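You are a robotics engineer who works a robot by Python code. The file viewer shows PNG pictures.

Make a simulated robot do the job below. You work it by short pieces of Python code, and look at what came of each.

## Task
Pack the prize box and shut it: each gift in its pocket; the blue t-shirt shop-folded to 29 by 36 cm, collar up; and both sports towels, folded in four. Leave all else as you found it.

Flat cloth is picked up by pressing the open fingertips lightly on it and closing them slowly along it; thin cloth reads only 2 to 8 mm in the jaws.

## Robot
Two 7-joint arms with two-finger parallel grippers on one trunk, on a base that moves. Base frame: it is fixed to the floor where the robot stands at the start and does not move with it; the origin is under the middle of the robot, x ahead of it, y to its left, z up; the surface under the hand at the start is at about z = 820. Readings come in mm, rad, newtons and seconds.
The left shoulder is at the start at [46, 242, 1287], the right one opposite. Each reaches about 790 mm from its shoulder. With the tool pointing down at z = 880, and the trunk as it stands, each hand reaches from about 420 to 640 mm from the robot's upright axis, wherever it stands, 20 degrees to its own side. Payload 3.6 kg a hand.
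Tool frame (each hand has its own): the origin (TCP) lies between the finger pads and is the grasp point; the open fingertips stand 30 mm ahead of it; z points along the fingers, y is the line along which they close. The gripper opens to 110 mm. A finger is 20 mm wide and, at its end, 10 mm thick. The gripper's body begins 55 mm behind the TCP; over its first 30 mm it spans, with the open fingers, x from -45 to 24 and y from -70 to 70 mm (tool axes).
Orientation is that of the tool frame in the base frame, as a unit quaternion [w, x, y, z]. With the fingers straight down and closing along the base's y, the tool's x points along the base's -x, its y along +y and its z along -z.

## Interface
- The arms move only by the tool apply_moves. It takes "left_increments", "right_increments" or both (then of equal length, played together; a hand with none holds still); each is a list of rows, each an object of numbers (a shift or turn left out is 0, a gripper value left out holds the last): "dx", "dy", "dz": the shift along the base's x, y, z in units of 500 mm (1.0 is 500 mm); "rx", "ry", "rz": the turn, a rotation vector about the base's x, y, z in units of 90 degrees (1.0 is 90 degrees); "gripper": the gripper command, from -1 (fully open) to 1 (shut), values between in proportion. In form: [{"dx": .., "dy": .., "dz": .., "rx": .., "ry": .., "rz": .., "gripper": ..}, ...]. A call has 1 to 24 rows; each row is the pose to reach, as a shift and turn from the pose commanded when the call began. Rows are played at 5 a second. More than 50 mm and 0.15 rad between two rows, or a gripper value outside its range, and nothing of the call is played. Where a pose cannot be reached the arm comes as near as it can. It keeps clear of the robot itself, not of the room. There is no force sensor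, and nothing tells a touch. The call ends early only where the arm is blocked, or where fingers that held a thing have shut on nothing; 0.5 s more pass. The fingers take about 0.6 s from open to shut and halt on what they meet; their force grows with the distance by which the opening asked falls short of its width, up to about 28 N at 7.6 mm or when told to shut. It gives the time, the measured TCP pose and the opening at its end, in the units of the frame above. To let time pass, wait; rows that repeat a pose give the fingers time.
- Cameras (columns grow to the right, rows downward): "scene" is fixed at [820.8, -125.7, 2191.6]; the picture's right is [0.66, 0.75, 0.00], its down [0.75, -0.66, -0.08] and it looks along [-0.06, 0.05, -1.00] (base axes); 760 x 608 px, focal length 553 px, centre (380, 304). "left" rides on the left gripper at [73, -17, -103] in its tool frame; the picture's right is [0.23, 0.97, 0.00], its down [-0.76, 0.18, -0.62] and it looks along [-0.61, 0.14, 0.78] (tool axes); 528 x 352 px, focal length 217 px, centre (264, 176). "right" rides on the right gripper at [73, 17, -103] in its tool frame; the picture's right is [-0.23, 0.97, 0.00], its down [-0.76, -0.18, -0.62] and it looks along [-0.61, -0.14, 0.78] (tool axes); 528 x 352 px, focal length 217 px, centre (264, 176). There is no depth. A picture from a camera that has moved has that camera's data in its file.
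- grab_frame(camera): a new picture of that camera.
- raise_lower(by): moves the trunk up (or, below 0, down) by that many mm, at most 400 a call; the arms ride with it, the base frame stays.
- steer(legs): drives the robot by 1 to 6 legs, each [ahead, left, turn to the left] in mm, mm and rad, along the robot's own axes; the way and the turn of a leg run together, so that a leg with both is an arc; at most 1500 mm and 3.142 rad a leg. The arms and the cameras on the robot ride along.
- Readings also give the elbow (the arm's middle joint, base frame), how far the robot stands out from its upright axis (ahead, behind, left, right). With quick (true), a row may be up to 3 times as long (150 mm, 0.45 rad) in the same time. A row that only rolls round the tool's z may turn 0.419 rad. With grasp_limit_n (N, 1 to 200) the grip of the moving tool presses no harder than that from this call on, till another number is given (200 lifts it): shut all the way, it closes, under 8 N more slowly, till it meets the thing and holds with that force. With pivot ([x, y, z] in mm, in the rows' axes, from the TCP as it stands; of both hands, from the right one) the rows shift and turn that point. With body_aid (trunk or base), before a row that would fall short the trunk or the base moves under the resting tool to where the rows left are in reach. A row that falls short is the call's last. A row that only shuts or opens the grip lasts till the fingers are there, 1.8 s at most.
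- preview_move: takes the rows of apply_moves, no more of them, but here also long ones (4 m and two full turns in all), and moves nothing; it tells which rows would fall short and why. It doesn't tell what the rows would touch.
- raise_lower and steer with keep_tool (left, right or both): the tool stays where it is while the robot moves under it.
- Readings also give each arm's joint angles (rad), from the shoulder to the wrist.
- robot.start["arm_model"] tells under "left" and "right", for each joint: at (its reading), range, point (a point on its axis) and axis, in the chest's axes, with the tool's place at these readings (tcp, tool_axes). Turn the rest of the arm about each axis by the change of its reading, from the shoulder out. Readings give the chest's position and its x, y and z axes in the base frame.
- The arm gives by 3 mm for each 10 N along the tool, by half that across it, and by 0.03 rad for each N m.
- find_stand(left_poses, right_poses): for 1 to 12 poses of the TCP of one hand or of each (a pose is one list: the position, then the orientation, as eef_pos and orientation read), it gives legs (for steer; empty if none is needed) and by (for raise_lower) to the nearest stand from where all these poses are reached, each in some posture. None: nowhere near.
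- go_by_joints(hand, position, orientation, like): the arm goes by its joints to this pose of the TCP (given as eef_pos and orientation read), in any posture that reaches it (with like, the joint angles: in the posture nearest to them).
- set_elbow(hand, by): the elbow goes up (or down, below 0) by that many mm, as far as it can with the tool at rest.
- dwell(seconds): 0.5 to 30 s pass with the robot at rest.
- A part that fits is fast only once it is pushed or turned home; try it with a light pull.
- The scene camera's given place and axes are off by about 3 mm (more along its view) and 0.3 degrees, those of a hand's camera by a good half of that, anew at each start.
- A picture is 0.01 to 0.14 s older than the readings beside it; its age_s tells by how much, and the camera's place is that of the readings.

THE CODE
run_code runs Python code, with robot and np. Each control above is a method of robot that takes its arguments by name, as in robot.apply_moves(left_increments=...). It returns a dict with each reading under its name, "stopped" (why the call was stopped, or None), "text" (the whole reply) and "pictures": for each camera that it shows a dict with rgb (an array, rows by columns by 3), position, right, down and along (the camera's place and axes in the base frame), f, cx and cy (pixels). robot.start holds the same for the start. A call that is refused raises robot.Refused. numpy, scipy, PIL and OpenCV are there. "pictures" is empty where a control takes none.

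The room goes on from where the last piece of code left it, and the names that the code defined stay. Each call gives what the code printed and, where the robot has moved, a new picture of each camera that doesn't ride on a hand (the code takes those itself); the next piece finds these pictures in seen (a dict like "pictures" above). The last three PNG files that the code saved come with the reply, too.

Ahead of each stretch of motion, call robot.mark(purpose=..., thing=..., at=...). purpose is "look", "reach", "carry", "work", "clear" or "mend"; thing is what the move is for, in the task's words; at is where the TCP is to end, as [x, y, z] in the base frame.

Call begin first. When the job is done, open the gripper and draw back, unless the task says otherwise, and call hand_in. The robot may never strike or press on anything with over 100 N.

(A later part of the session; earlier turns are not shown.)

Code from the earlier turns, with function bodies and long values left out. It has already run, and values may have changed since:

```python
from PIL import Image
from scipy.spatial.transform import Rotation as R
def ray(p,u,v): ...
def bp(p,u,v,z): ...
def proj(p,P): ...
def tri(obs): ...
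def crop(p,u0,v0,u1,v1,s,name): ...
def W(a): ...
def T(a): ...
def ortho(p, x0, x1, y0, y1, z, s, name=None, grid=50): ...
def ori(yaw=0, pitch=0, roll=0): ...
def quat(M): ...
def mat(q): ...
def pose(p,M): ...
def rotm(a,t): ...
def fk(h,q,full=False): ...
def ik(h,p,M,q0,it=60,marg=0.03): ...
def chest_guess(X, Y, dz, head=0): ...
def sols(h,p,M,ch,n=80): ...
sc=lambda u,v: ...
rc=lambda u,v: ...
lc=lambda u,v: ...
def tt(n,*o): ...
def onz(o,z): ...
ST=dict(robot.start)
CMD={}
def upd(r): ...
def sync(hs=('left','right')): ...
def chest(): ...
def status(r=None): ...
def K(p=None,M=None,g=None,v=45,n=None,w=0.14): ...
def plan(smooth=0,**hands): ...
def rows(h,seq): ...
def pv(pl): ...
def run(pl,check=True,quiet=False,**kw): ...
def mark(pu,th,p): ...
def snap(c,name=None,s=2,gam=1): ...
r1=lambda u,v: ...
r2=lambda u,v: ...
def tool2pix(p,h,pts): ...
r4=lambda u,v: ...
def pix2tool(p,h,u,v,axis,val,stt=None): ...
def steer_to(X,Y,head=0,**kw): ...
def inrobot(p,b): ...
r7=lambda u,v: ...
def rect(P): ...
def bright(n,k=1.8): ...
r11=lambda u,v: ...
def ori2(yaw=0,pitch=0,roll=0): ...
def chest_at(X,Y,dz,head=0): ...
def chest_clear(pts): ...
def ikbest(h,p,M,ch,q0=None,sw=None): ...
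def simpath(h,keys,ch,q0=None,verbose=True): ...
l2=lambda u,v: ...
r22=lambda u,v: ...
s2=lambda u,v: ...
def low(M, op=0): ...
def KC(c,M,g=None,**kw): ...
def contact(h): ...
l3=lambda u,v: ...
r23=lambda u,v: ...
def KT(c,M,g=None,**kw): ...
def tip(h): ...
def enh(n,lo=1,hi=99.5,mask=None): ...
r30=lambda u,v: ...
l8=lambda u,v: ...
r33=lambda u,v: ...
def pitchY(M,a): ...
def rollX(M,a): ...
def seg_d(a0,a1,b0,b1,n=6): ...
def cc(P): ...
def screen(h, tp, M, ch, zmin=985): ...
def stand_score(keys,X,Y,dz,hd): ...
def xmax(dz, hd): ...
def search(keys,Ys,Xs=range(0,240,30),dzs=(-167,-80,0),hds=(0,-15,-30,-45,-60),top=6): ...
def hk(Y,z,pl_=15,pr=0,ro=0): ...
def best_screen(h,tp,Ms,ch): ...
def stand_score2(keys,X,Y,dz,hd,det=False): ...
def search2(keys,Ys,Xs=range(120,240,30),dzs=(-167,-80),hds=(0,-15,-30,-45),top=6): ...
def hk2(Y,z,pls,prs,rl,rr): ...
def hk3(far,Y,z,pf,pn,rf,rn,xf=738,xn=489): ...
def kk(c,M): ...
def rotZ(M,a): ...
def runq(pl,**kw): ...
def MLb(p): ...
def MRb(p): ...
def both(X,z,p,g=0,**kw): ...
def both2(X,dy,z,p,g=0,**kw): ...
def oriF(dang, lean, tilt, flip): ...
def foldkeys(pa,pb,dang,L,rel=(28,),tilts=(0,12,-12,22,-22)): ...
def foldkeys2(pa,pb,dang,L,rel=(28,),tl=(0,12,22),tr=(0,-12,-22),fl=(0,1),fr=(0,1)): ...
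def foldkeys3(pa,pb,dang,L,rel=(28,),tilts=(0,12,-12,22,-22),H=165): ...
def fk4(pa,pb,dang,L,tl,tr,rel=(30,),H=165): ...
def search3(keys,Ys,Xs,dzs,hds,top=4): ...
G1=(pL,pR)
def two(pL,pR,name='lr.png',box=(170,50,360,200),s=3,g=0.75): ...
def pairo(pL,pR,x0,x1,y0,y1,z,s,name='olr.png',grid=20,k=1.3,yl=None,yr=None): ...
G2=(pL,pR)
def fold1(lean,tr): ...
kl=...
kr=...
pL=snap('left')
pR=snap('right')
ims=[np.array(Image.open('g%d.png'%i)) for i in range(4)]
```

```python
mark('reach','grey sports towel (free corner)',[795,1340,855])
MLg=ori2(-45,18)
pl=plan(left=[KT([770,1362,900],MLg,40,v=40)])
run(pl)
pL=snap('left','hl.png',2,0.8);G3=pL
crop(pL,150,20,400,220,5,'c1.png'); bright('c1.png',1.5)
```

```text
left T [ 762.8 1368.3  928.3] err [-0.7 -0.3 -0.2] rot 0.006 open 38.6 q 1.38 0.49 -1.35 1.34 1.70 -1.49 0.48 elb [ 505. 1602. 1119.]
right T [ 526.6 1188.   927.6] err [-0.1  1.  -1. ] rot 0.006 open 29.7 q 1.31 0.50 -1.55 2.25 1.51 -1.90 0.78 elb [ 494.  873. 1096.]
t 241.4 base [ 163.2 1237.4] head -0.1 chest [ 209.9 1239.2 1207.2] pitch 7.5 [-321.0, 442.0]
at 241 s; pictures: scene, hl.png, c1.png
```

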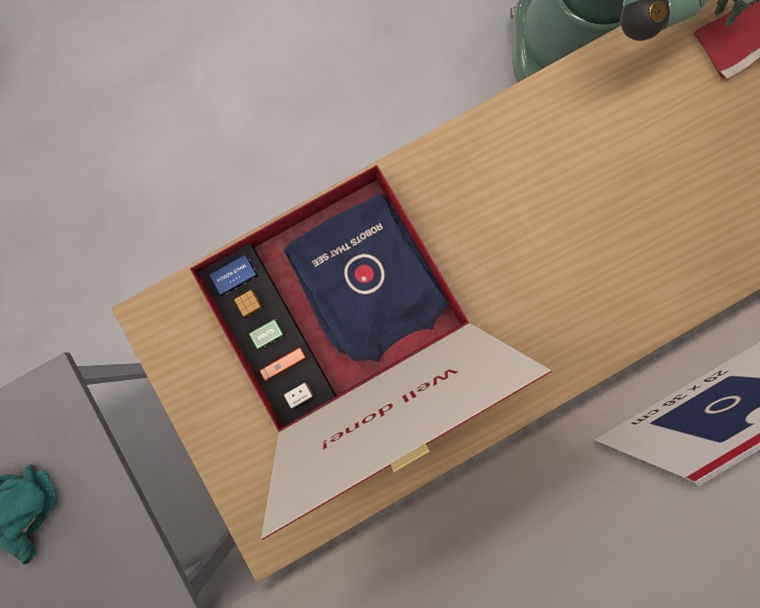

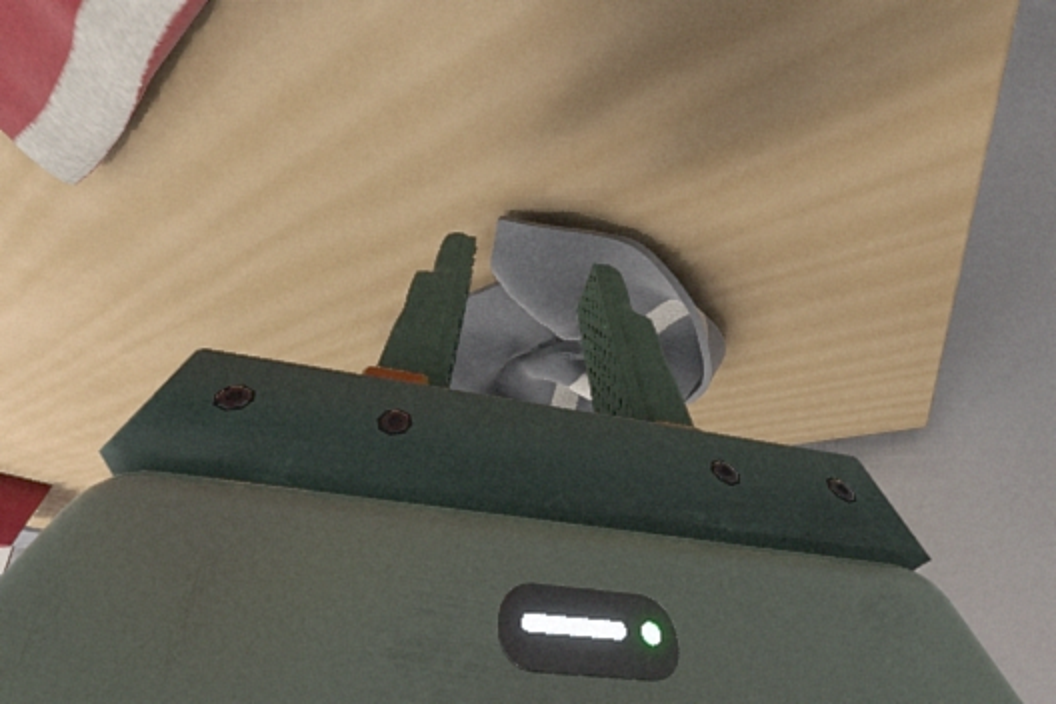

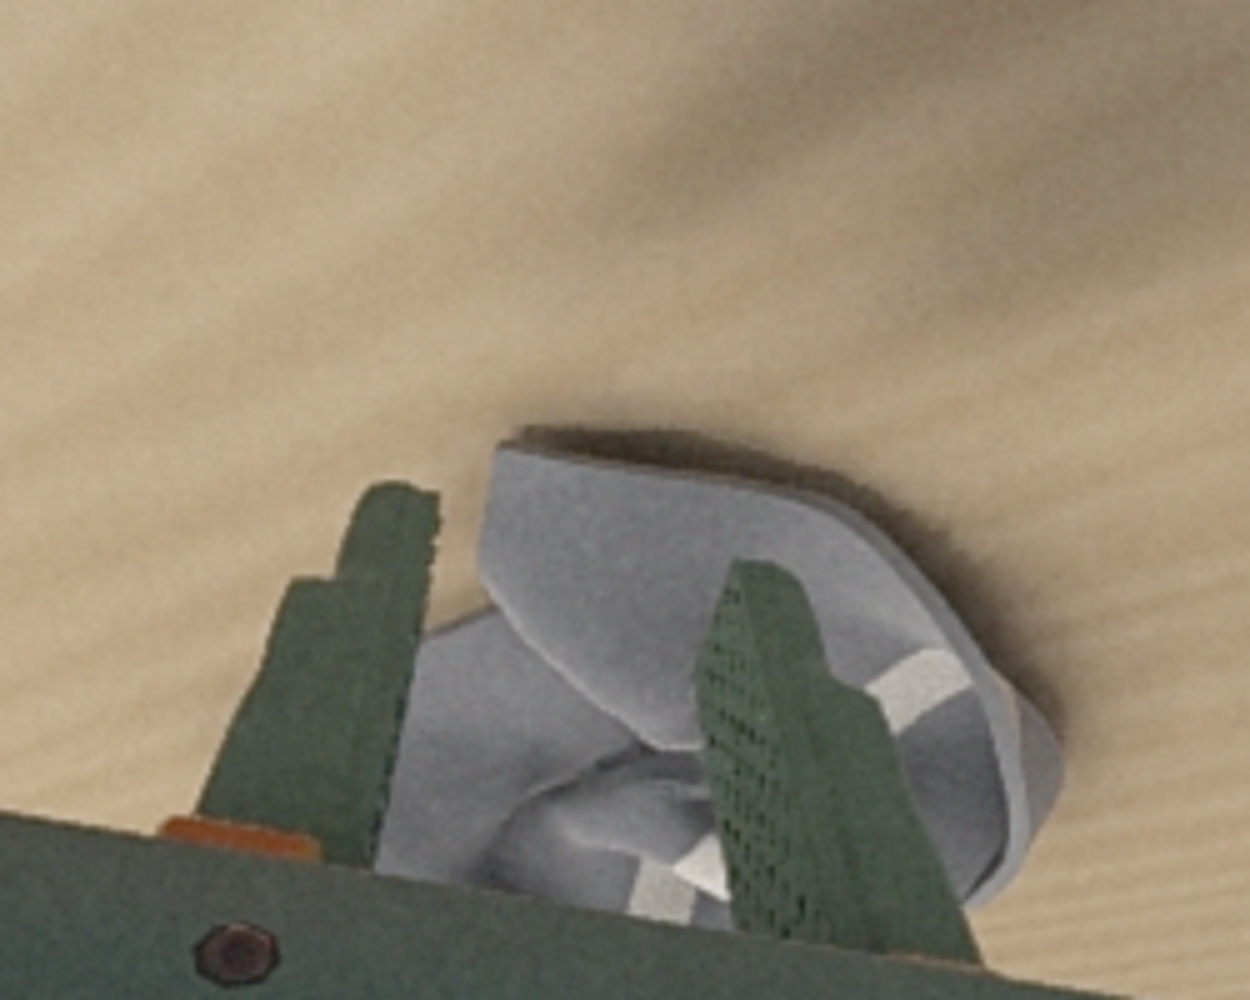

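```python
uv=proj(G1[0],W([910,1300,840]));u0,v0=int(uv[0])-60,int(uv[1])-60
B=tt('B',(G1[0],u0+54/5,v0+215/5),(G3,150+497/5,20+445/5))
Bk=tt('kink',(G1[0],u0+97/5,v0+270/5),(G3,150+477/5,20+570/5))
tt('stripe end near',(G1[0],u0+321/5,v0+97/5),(G3,150+935/5,20+650/5))
tt('edge bend',(G1[0],u0+210/5,v0+92/5),(G3,150+810/5,20+497/5))
ortho(G3,740,960,1220,1440,830,4,'o1.png',20); bright('o1.png',1.5)
```

```text
B [ 793.  1323.   818.5] [array([-0.1,  0.2]), array([ 0.4, -0.1])]
kink [ 812.3 1305.1  829.9] [array([-0.1,  0.2]), array([ 0.4, -0.1])]
stripe end near [ 894.3 1385.   822.8] [array([-0. ,  0.4]), array([ 0.6, -0.5])]
edge bend [ 862.8 1368.3  788. ] [array([-0. ,  1.1]), array([ 1.4, -1.2])]
at 241 s; pictures: o1.png
```

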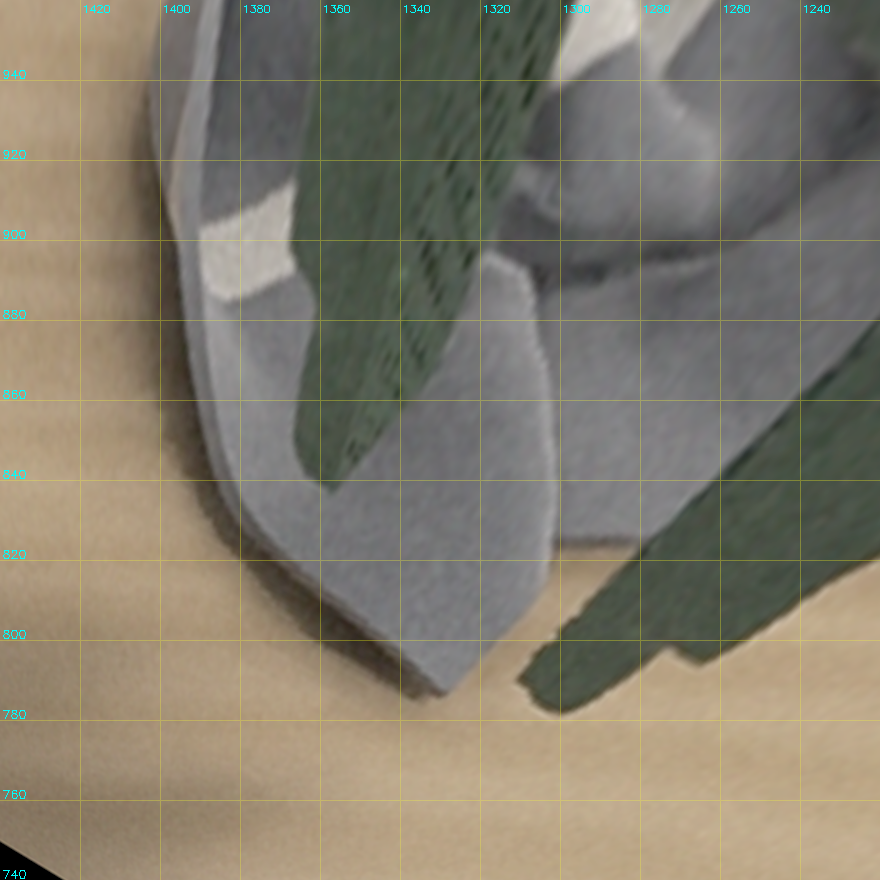

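```python
from scipy.optimize import least_squares
pr=G1[1]
obs=[((575,61),(747,1163.5,824)),((926,351),(436,1470,824)),((753,343),(592,1464,824)),((732,342),(615,1463,824))]
def rotcam(p,rv):
    q=dict(p);A=np.array([p['right'],p['down'],p['along']]).T;A2=A@R.from_rotvec(rv).as_matrix()
    q['right'],q['down'],q['along']=A2[:,0],A2[:,1],A2[:,2];return q
f=lambda x:np.concatenate([proj(rotcam(pr,x),W(P))-np.array(uv)/2 for uv,P in obs])
s=least_squares(f,np.zeros(3));print(np.degrees(s.x),f(np.zeros(3)).round(1),s.fun.round(1));RVR=s.x
prc=rotcam(pr,RVR)
uv=proj(G1[1],W([910,1300,840]));ur,vr=int(uv[0])-60,int(uv[1])-60
g3=lambda u,v:(G3,150+u/5,20+v/5); gl=lambda u,v:(G1[0],u0+u/5,v0+v/5); gr=lambda u,v:(prc,ur+(u-600)/5,vr+v/5)
B=tt('B',g3(497,445),gl(54,215),gr(1174,338))
tt('kink',g3(477,570),gl(97,270),gr(1105,302))
tt('A',gl(120,485),gr(914,20))
tt('stripe top right',gl(410,425),gr(718,325))
```

```text
[ 0.   0.5 -1.9] [-2.6 -0.3  3.7 -6.2  2.1 -4.7  1.2 -4.5] [ 0.3  0.8  0.4  0.6 -0.  -0.7 -0.8 -1. ]
B [ 788.7 1329.7  831.9] [array([2. , 2.9]), array([0.2, 0.1]), array([ 1.7, -0.7])]
kink [ 812.3 1307.8  835.1] [array([1.8, 2.4]), array([0.9, 0.3]), array([ 2.3, -1. ])]
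A [ 854.3 1189.7  835.9] [array([1.9, 0.7]), array([ 2.8, -0.9])]
stripe top right [ 953.9 1271.   895.1] [array([1.8, 0.9]), array([ 2. , -0.9])]
at 241 s; pictures: none, as the robot has not moved
```

```python
MLg=ori2(-42.5,15,3)
pl=plan(left=[KT([806,1332,852],MLg,34,v=30),KT([810,1328,823],MLg,34,v=15)])
run(pl)
print(tip('left'))
pL=snap('left');crop(pL,150,20,400,220,5,'c1.png'); bright('c1.png',1.5)
```

```text
left T [ 802.9 1331.4  855.6] err [-0.4 -0.6  3.7] rot 0.006 open 32.7 q 1.32 0.18 -1.37 0.84 1.56 -1.37 0.32 elb [ 521. 1508. 1094.]
right T [ 526.  1187.2  927.8] err [-0.7  0.2 -0.8] rot 0.004 open 29.7 q 1.31 0.50 -1.55 2.25 1.51 -1.89 0.78 elb [ 494.  873. 1096.]
t 243.1 base [ 163.2 1237.5] head -0.1 chest [ 208.4 1239.1 1207.4] pitch 7.4 [-321.0, 442.0]
[ 809.5 1327.4  826.6]
at 243 s; pictures: scene, c1.png
```

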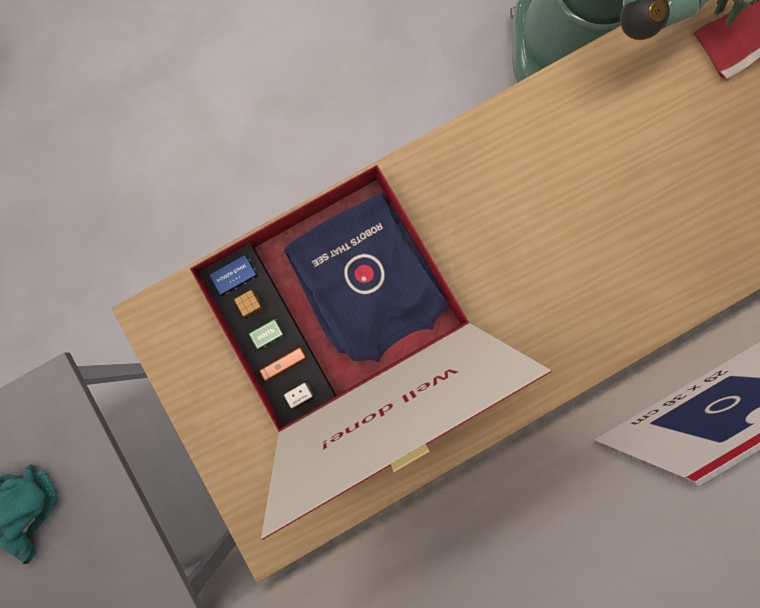

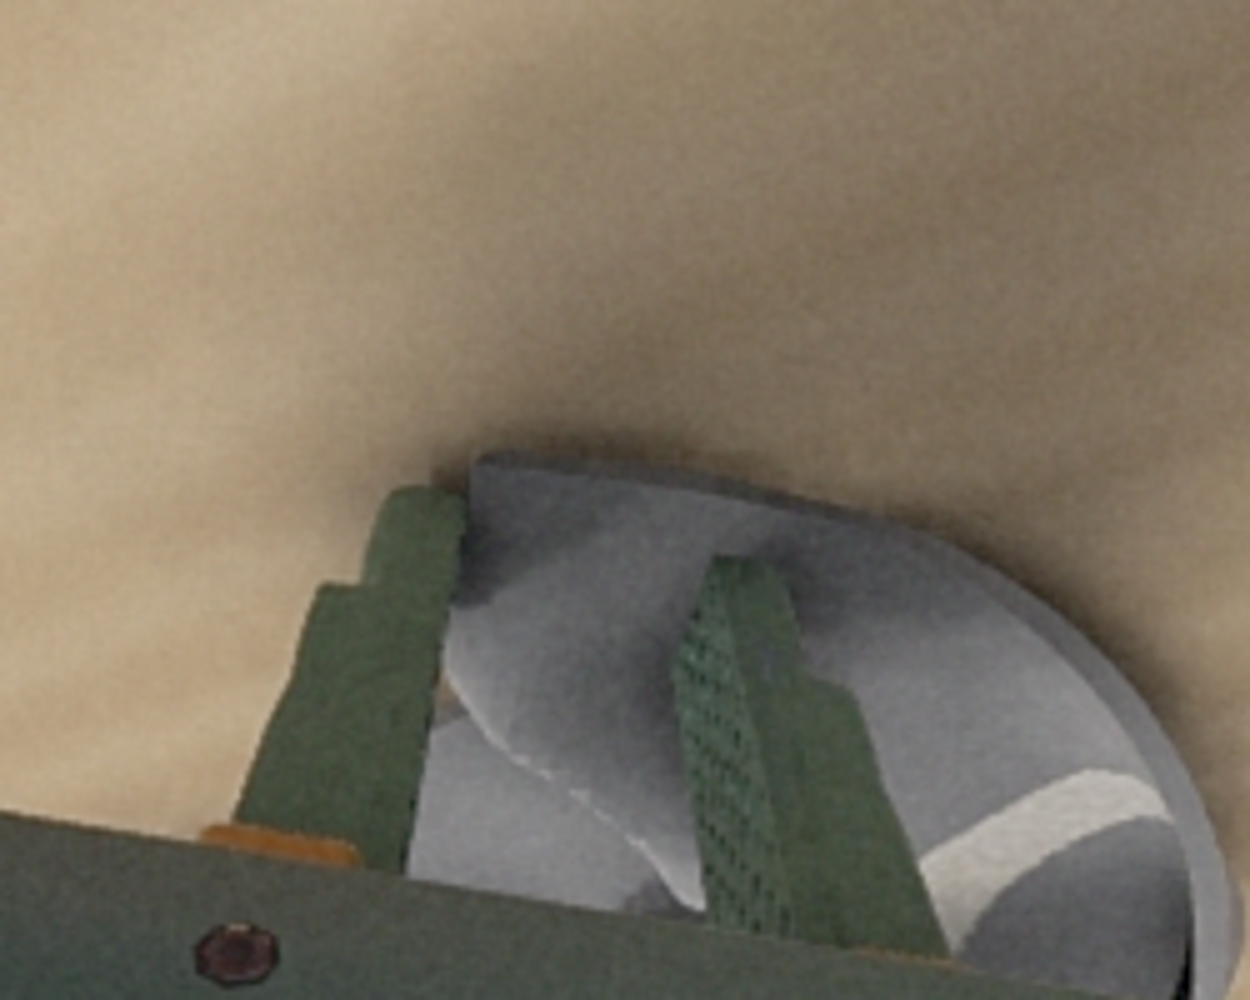

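```python
pl=plan(left=[KT([816,1334.5,824.2],MLg,5,n=7),KT([816.5,1335,826],MLg,0,n=3),KT([812,1333,855],MLg,0,n=3)])
runq(pl)
pL=snap('left');crop(pL,150,20,400,220,5,'c1.png'); bright('c1.png',1.5)
```

```text
left T [ 805.6 1337.4  883.7] err [ 0.3  0.4 -0.2] rot 0.002 open 4.3 q 1.37 0.23 -1.38 0.92 1.61 -1.42 0.37 elb [ 524. 1522. 1109.]
right T [ 526.7 1187.5  927.7] err [ 0.   0.5 -0.9] rot 0.004 open 29.7 q 1.31 0.50 -1.55 2.25 1.51 -1.90 0.78 elb [ 494.  873. 1096.]
t 246.4 base [ 163.2 1237.5] head -0.1 chest [ 209.6 1239.4 1207.7] pitch 7.5 [-321.0, 442.0]
at 246 s; pictures: scene, c1.png
```

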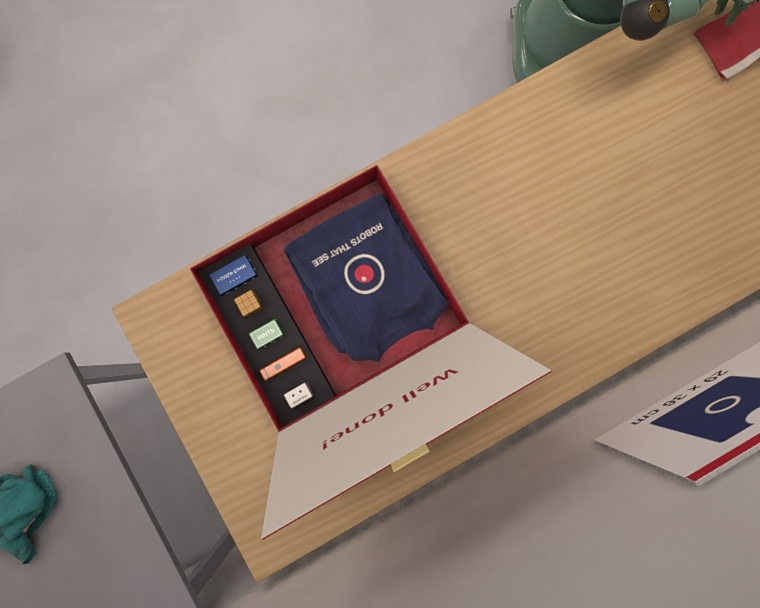

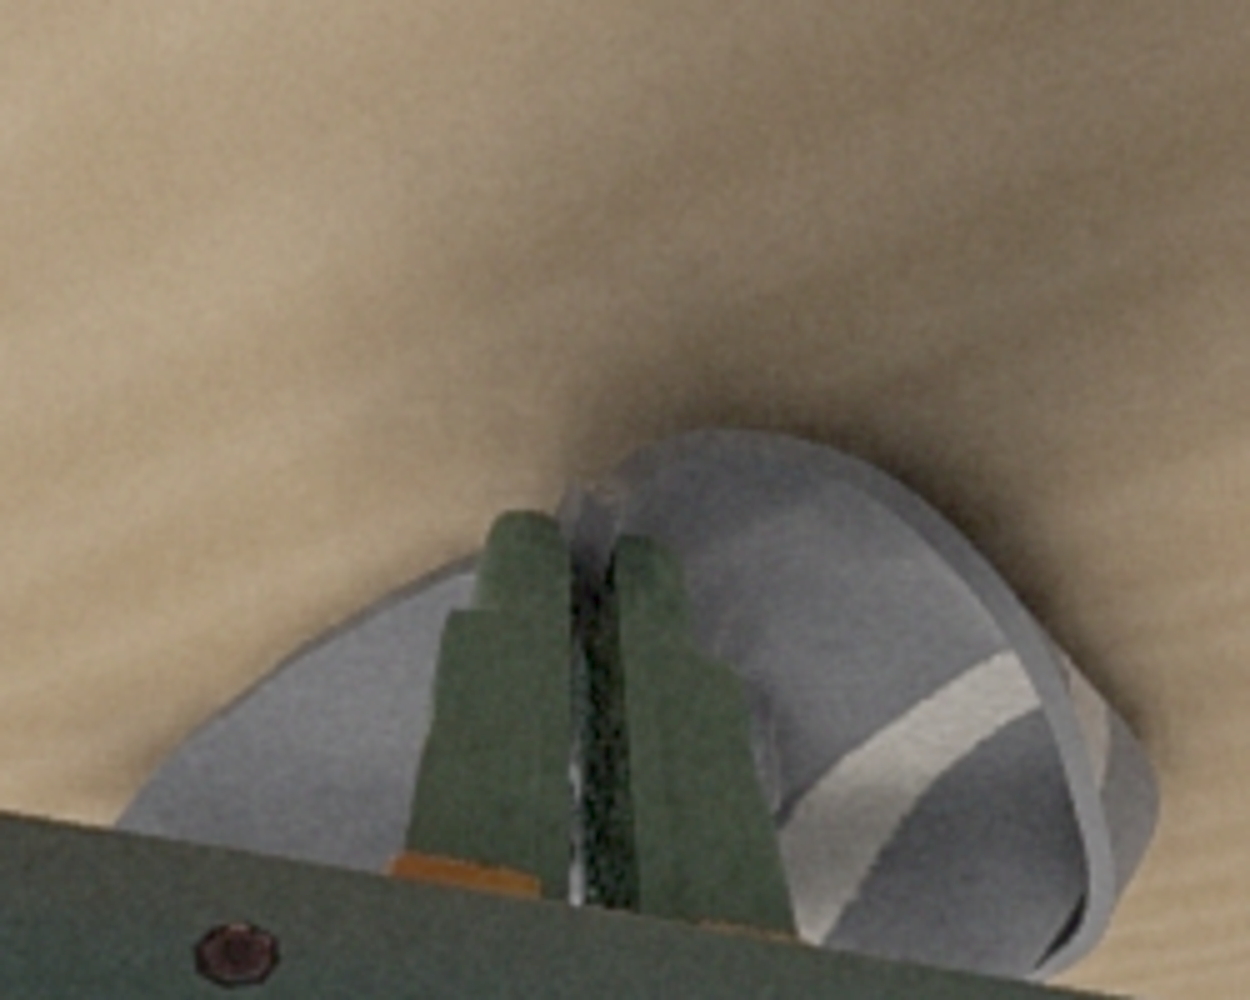

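```python
mark('work','grey sports towel (shake out and spread)',[790,1335,1290])
kl=[KT([805,1333,1050],ori(-65,28,-12),0,v=40),KT([790,1335,1265],ori(-90,42,-12),0,v=40)]
pl=plan(smooth=1,left=kl)
ch=(np.array(ST['chest position']),np.array(ST['chest axes']).T)
simpath('left',[(CMD['left'][0],CMD['left'][1])]+[(k['p'],k['M']) for k in kl],ch,np.array(ST['left_joint angles']))
runq(pl)
pL=snap('left','hl.png',2,0.8); pR=snap('right','hr.png',2,0.8)
```

```text
l [ 805. 1337.  884.] ep 0 er 0.00 q 1.37 0.22 -1.38 0.92 1.61 -1.42 0.37 elb [ 524. 1522. 1108.] chest 261
l [ 791. 1339. 1076.] ep 0 er 0.00 q 1.62 0.46 -1.33 1.46 1.64 -1.59 0.38 elb [ 521. 1593. 1187.] chest 270
l [ 770. 1340. 1287.] ep 0 er 0.00 q 1.96 0.44 -1.23 1.49 1.80 -1.84 0.11 elb [ 511. 1589. 1291.] chest 270
left T [ 769.8 1339.2 1286.7] err [-0.2 -0.4 -0.1] rot 0.006 open 4.1 q 1.96 0.44 -1.23 1.49 1.80 -1.84 0.12 elb [ 511. 1589. 1291.]
right T [ 526.7 1187.4  927.6] err [-0.1  0.4 -1. ] rot 0.004 open 29.7 q 1.31 0.50 -1.55 2.25 1.51 -1.89 0.78 elb [ 494.  873. 1096.]
t 249.1 base [ 163.2 1237.5] head -0.1 chest [ 209.4 1239.1 1208.1] pitch 7.4 [-321.0, 442.0]
at 250 s; pictures: scene, hl.png, hr.png
```

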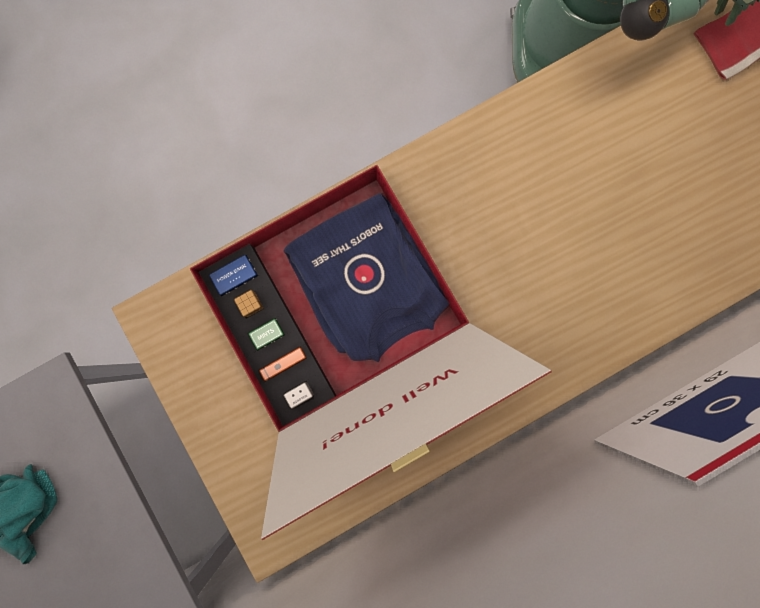

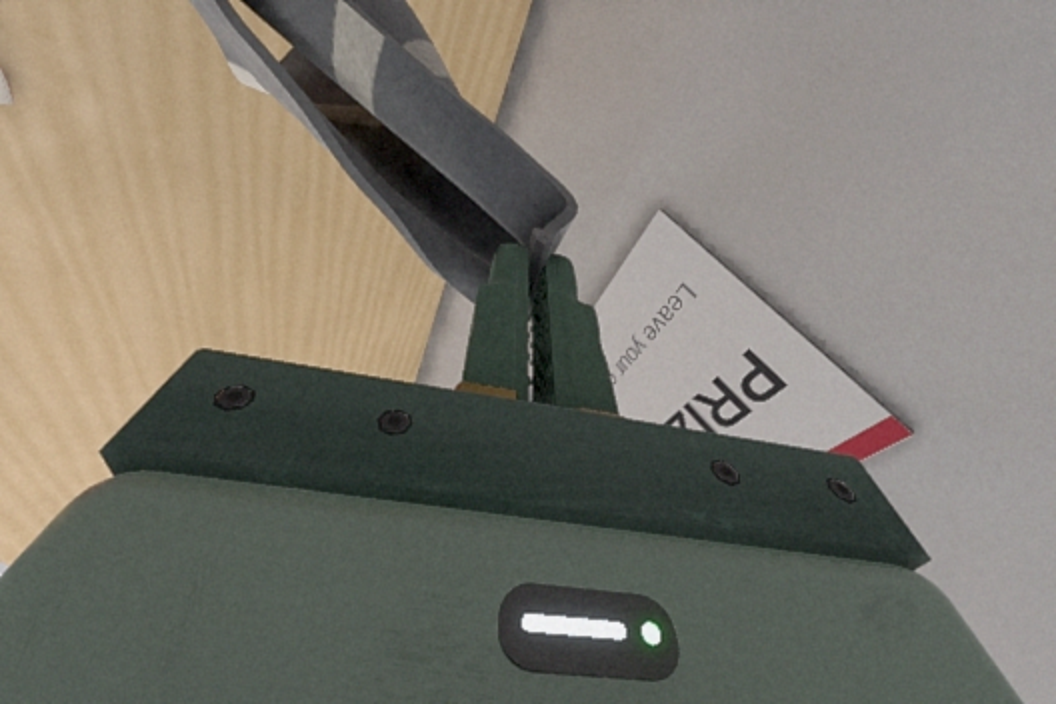

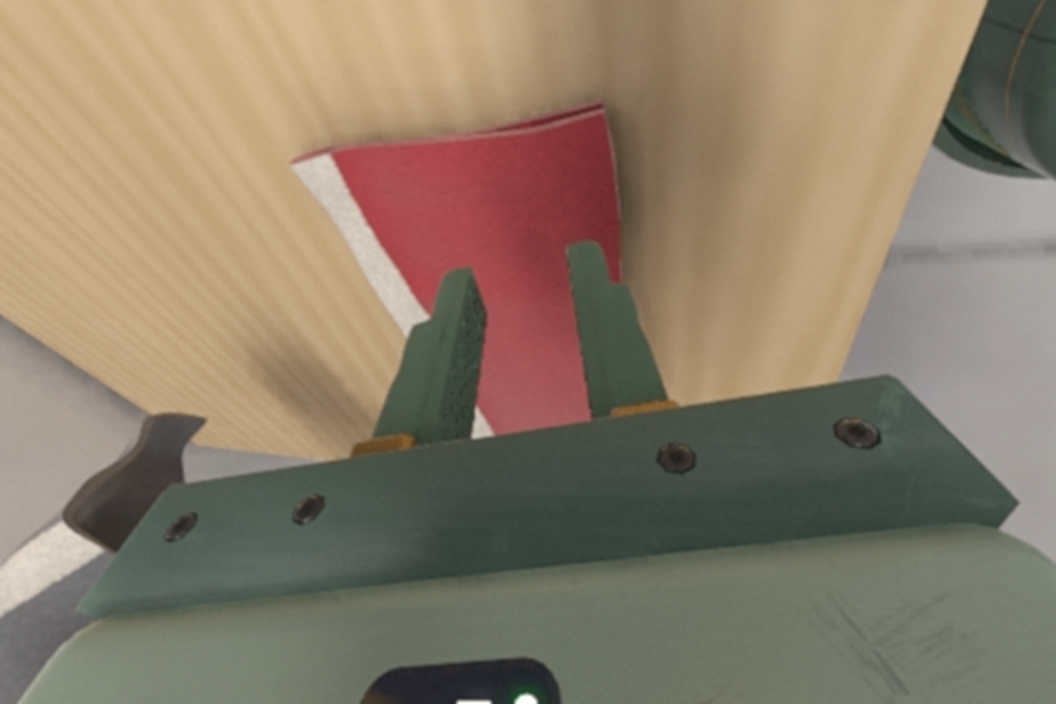

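```python
r=steer_to(165,760,0)
print(tip('left'),tip('right'))
pS=snap('scene');crop(pS,560,40,760,240,5,'cs.png'); bright('cs.png',1.4)
pL=snap('left','hl.png',2,0.8); pR=snap('right','hr.png',2,0.8)
```

```text
left T [ 772.7  868.1 1286.3] err [0. 0. 0.] rot 0.000 open 4.1 q 1.96 0.44 -1.23 1.49 1.80 -1.84 0.12 elb [ 511. 1114. 1291.]
right T [530.5 713.8 927.7] err [0. 0. 0.] rot 0.000 open 29.7 q 1.31 0.50 -1.55 2.25 1.51 -1.89 0.78 elb [ 500.  399. 1096.]
t 256.3 base [163.8 760.9] head 0.3 chest [ 212.8  763.6 1208.3] pitch 7.4 [-321.0, 442.0]
[ 792.8  863.7 1264.5] [538.7 718.  899.1]
at 258 s; pictures: scene, cs.png, hl.png, hr.png
```

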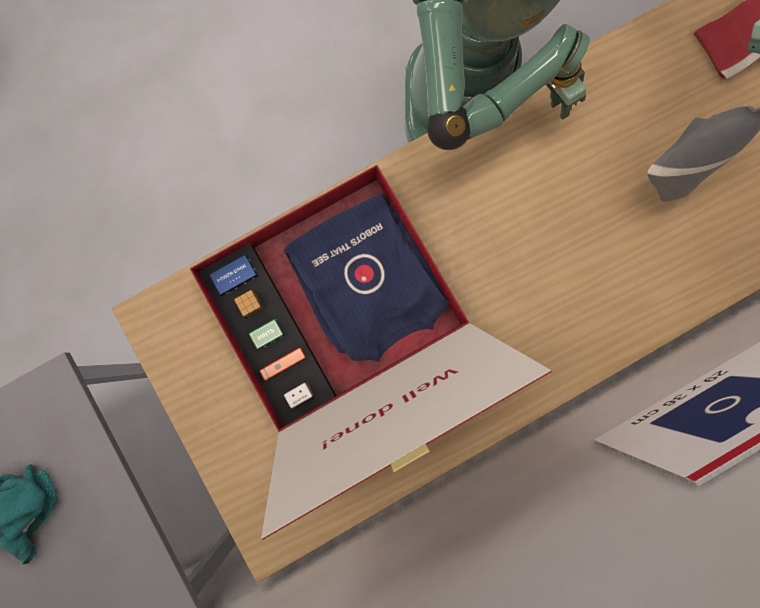

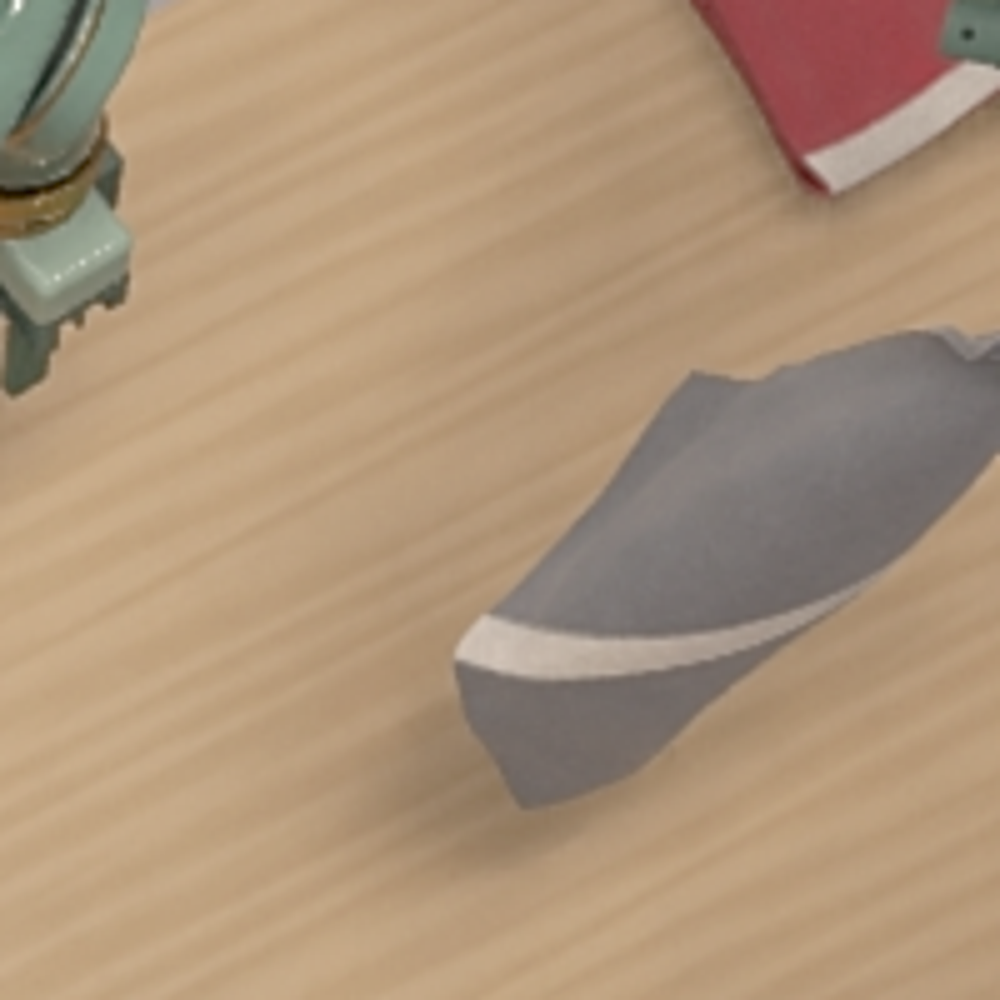

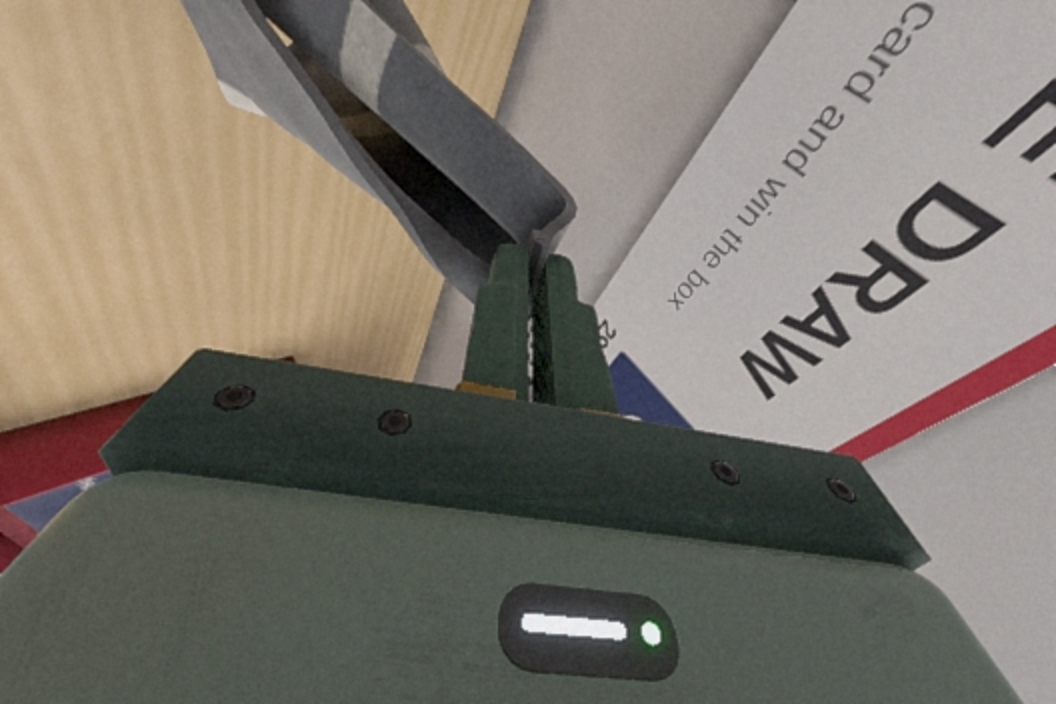

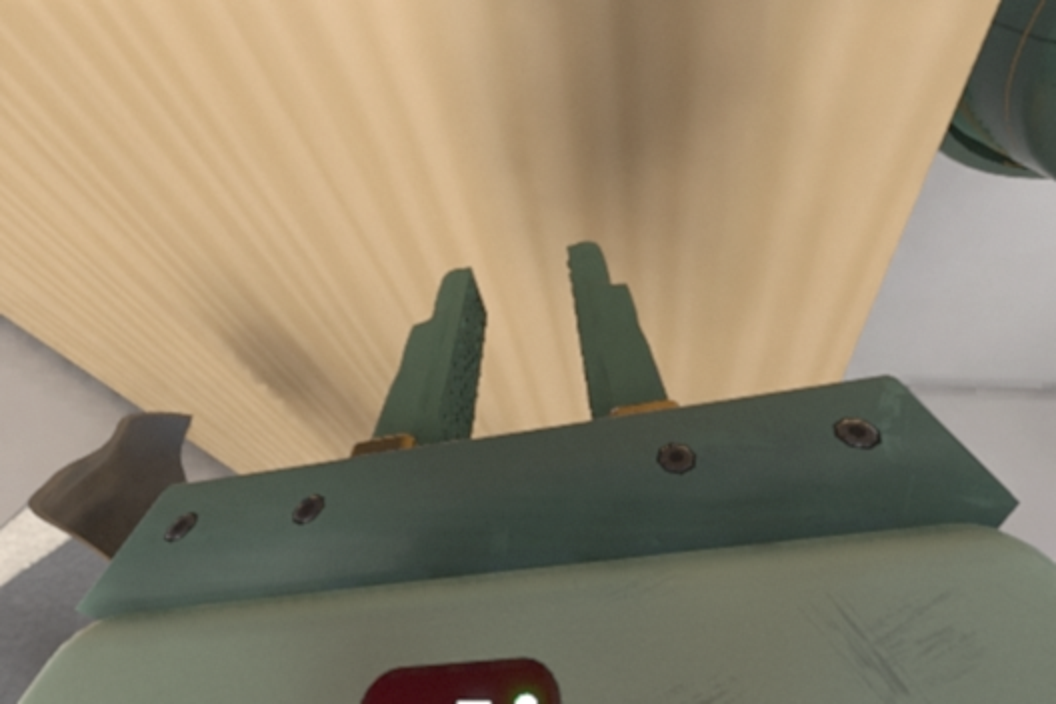

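```python
tl=tip('left')
for z in (960,980,1000,1020):
    a=onz((pS,560+694/5,40+372/5),z);print(z,a,(a-tl).round(),np.linalg.norm(a-tl).round())
tt('bottom',(pS,560+522/5,40+808/5),(pR,191/2,415/2))
for z in (900,930,960): print('stripe end',onz((pS,560+470/5,40+635/5),z))
ch=(np.array(ST['chest position']),np.array(ST['chest axes']).T)
for Ml in (ori(-15,35,0),ori(-15,40,-10),ori(-10,45,-10)):
    k=KT([720,860,1255],Ml)
    simpath('left',[(CMD['left'][0],CMD['left'][1]),(k['p'],k['M'])],ch,np.array(ST['left_joint angles']))
for Mr in (ori2(15,65),ori2(25,70)):
    k=KT([590,800,985],Mr);k2=KT([680,830,975],Mr)
    simpath('right',[(CMD['right'][0],CMD['right'][1]),(k['p'],k['M']),(k2['p'],k2['M'])],ch,np.array(ST['right_joint angles']))
```

```text
960 [722.  950.8 960. ] [ -71.   87. -305.] 325.0
980 [723.7 936.2 980. ] [ -69.   72. -285.] 302.0
1000 [ 725.4  921.6 1000. ] [ -67.   58. -265.] 279.0
1020 [ 727.2  907.  1020. ] [ -66.   43. -245.] 257.0
bottom [855.1 824.9 893.5] [array([ 3.3, -3.3]), array([-3.5, -5.7])]
stripe end [774.2 832.6 900. ]
stripe end [775.5 814.5 930. ]
stripe end [776.7 796.3 960. ]
l [ 773.  868. 1286.] ep 0 er 0.00 q 1.96 0.44 -1.23 1.49 1.79 -1.84 0.11 elb [ 512. 1115. 1291.] chest 270
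l [ 703.  860. 1280.] ep 0 er 0.00 q 2.22 0.44 -1.51 1.63 2.12 -1.95 1.55 elb [ 485. 1115. 1353.] chest 238
l [ 773.  868. 1286.] ep 0 er 0.00 q 1.96 0.44 -1.23 1.49 1.79 -1.84 0.11 elb [ 512. 1115. 1291.] chest 270
l [ 701.  864. 1278.] ep 0 er 0.00 q 2.13 0.55 -1.41 1.77 1.96 -1.82 1.61 elb [ 484. 1146. 1327.] chest 231
l [ 773.  868. 1286.] ep 0 er 0.00 q 1.96 0.44 -1.23 1.49 1.79 -1.84 0.11 elb [ 512. 1115. 1291.] chest 270
l [ 699.  864. 1276.] ep 0 er 0.00 q 2.11 0.57 -1.40 1.85 1.86 -1.81 1.76 elb [ 483. 1151. 1321.] chest 214
r [531. 714. 928.] ep 0 er 0.00 q 1.30 0.50 -1.55 2.25 1.50 -1.89 0.77 elb [ 500.  399. 1096.] chest 69
r [564. 793. 998.] ep 0 er 0.00 q 0.88 0.23 -1.44 2.27 0.45 -2.17 1.96 elb [448. 480. 981.] chest -15
r [654. 823. 988.] ep 0 er 0.00 q 1.08 0.19 -1.45 1.95 0.45 -1.82 1.89 elb [ 490.  492. 1028.] chest 75
r [531. 714. 928.] ep 0 er 0.00 q 1.30 0.50 -1.55 2.25 1.50 -1.89 0.77 elb [ 500.  399. 1096.] chest 69
r [564. 788. 995.] ep 0 er 0.00 q 0.79 0.37 -1.40 2.32 0.19 -1.75 1.65 elb [424. 438. 972.] chest -1
r [654. 818. 985.] ep 0 er 0.00 q 0.97 0.30 -1.38 2.00 0.22 -1.47 1.62 elb [ 465.  458. 1005.] chest 84
at 258 s; pictures: none, as the robot has not moved
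```

```python
mark('reach','grey sports towel (second corner)',[670,805,1000])
kl=[KT([775,868,1262],ori(-10,42,-6),0,w=0.11)];kr=[KT([615,775,1000],ori2(28,58),55,w=0.11)]
for h,ks in (('left',kl),('right',kr)):
    simpath(h,[(CMD[h][0],CMD[h][1])]+[(k['p'],k['M']) for k in ks],ch,np.array(ST[h+'_joint angles']))
pl=plan(left=kl,right=kr);print(len(pl['left']))
runq(pl)
```

```text
l [ 773.  868. 1286.] ep 0 er 0.00 q 1.96 0.44 -1.23 1.49 1.79 -1.84 0.11 elb [ 512. 1115. 1291.] chest 270
l [ 755.  870. 1284.] ep 0 er 0.00 q 2.08 0.47 -1.39 1.55 1.87 -1.82 1.52 elb [ 499. 1122. 1318.] chest 262
r [531. 714. 928.] ep 0 er 0.00 q 1.30 0.50 -1.55 2.25 1.50 -1.89 0.77 elb [ 500.  399. 1096.] chest 69
r [ 593.  763. 1016.] ep 0 er 0.00 q 1.01 0.45 -1.29 2.35 0.70 -1.81 1.64 elb [ 465.  413. 1025.] chest 41
12
left T [ 755.2  870.2 1283.8] err [ 0.2 -0.1 -0.4] rot 0.004 open 4.1 q 2.08 0.47 -1.40 1.55 1.87 -1.82 1.52 elb [ 498. 1122. 1320.]
right T [ 593.2  762.9 1015.6] err [ 0.6 -0.2 -0.3] rot 0.007 open 54.8 q 1.00 0.44 -1.28 2.35 0.71 -1.82 1.64 elb [ 464.  414. 1023.]
t 260.9 base [163.8 761.2] head 0.3 chest [ 212.9  763.4 1208.3] pitch 7.4 [-321.0, 442.0]
at 261 s; pictures: scene
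```

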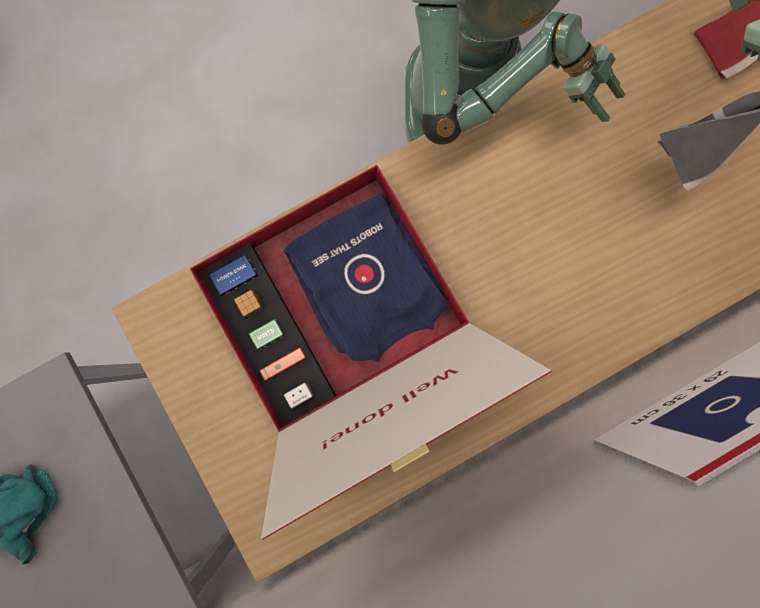

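```python
pS=snap('scene');crop(pS,560,40,760,240,5,'cs.png'); bright('cs.png',1.4)
pL=snap('left','hl.png',2,0.8); pR=snap('right','hr.png',2,0.8)
print(tip('left'),tip('right'))
```

```text
[ 775.2  868.  1261.6] [615.6 774.7 999.6]
at 263 s; pictures: cs.png, hl.png, hr.png
```

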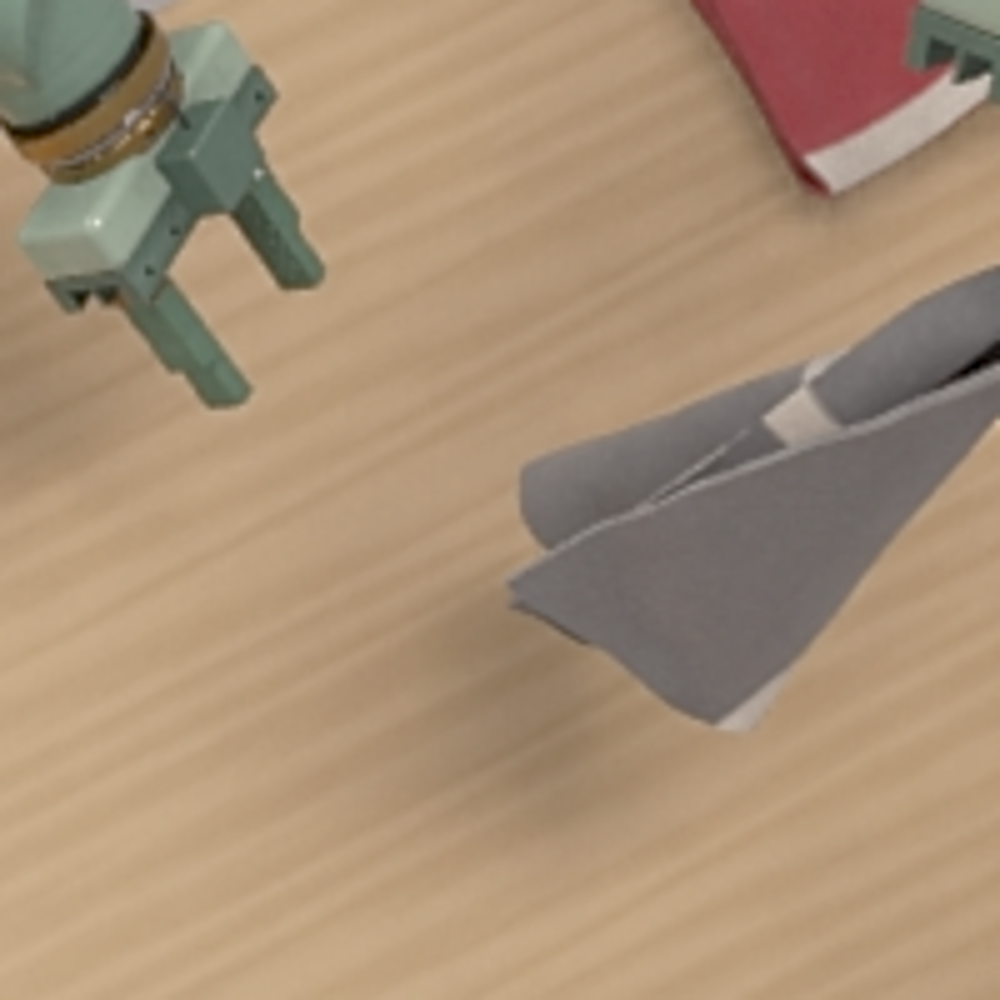

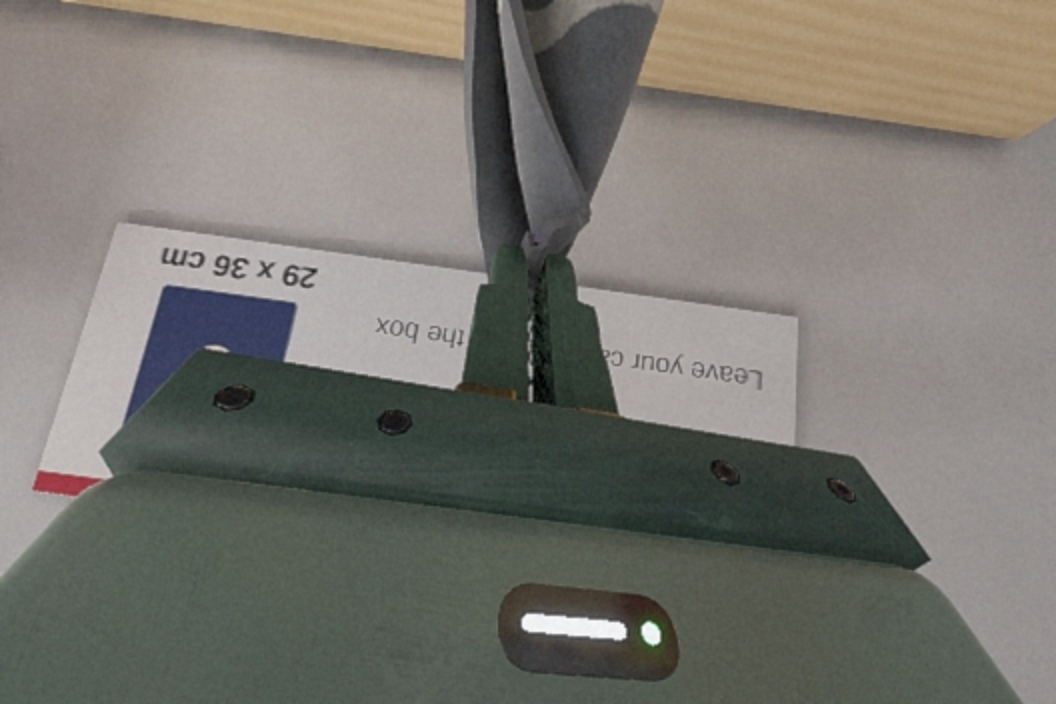

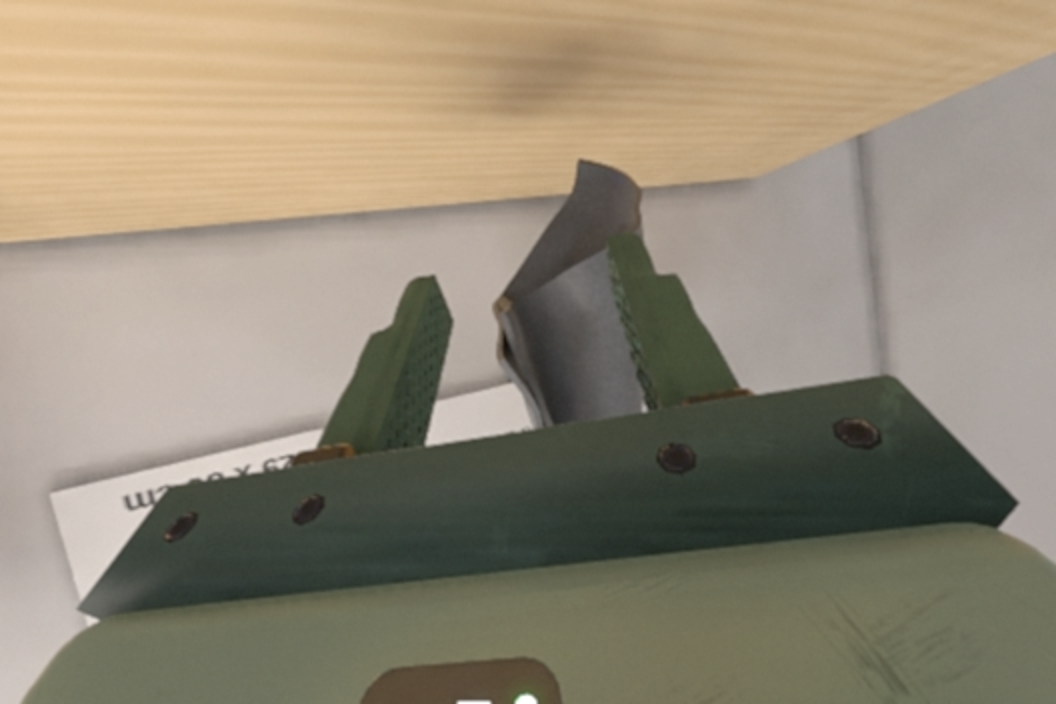

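```python
crop(pR,220,65,340,225,7,'c1.png'); enh('c1.png',1,99)
crop(pS,645,110,725,195,12,'cs.png'); enh('cs.png',1,99)
```

```text
Traceback (most recent call last):
  File "code135", line 1, in <module>
    crop(pR,220,65,340,225,7,'c1.png'); enh('c1.png',1,99)
                                        ~~~^^^^^^^^^^^^^^^
  File "code50", line 4, in enh
    l,h=np.percentile(g[m],[lo,hi]);Image.fromarray(np.clip((a-l*0.6)/(h-l*0.6)*235,0,255).astype(np.uint8)).save(n)
        ~~~~~~~~~~~~~^^^^^^^^^^^^^^
IndexError: index -1 is out of bounds for axis 0 with size 0
at 263 s; pictures: c1.png
```

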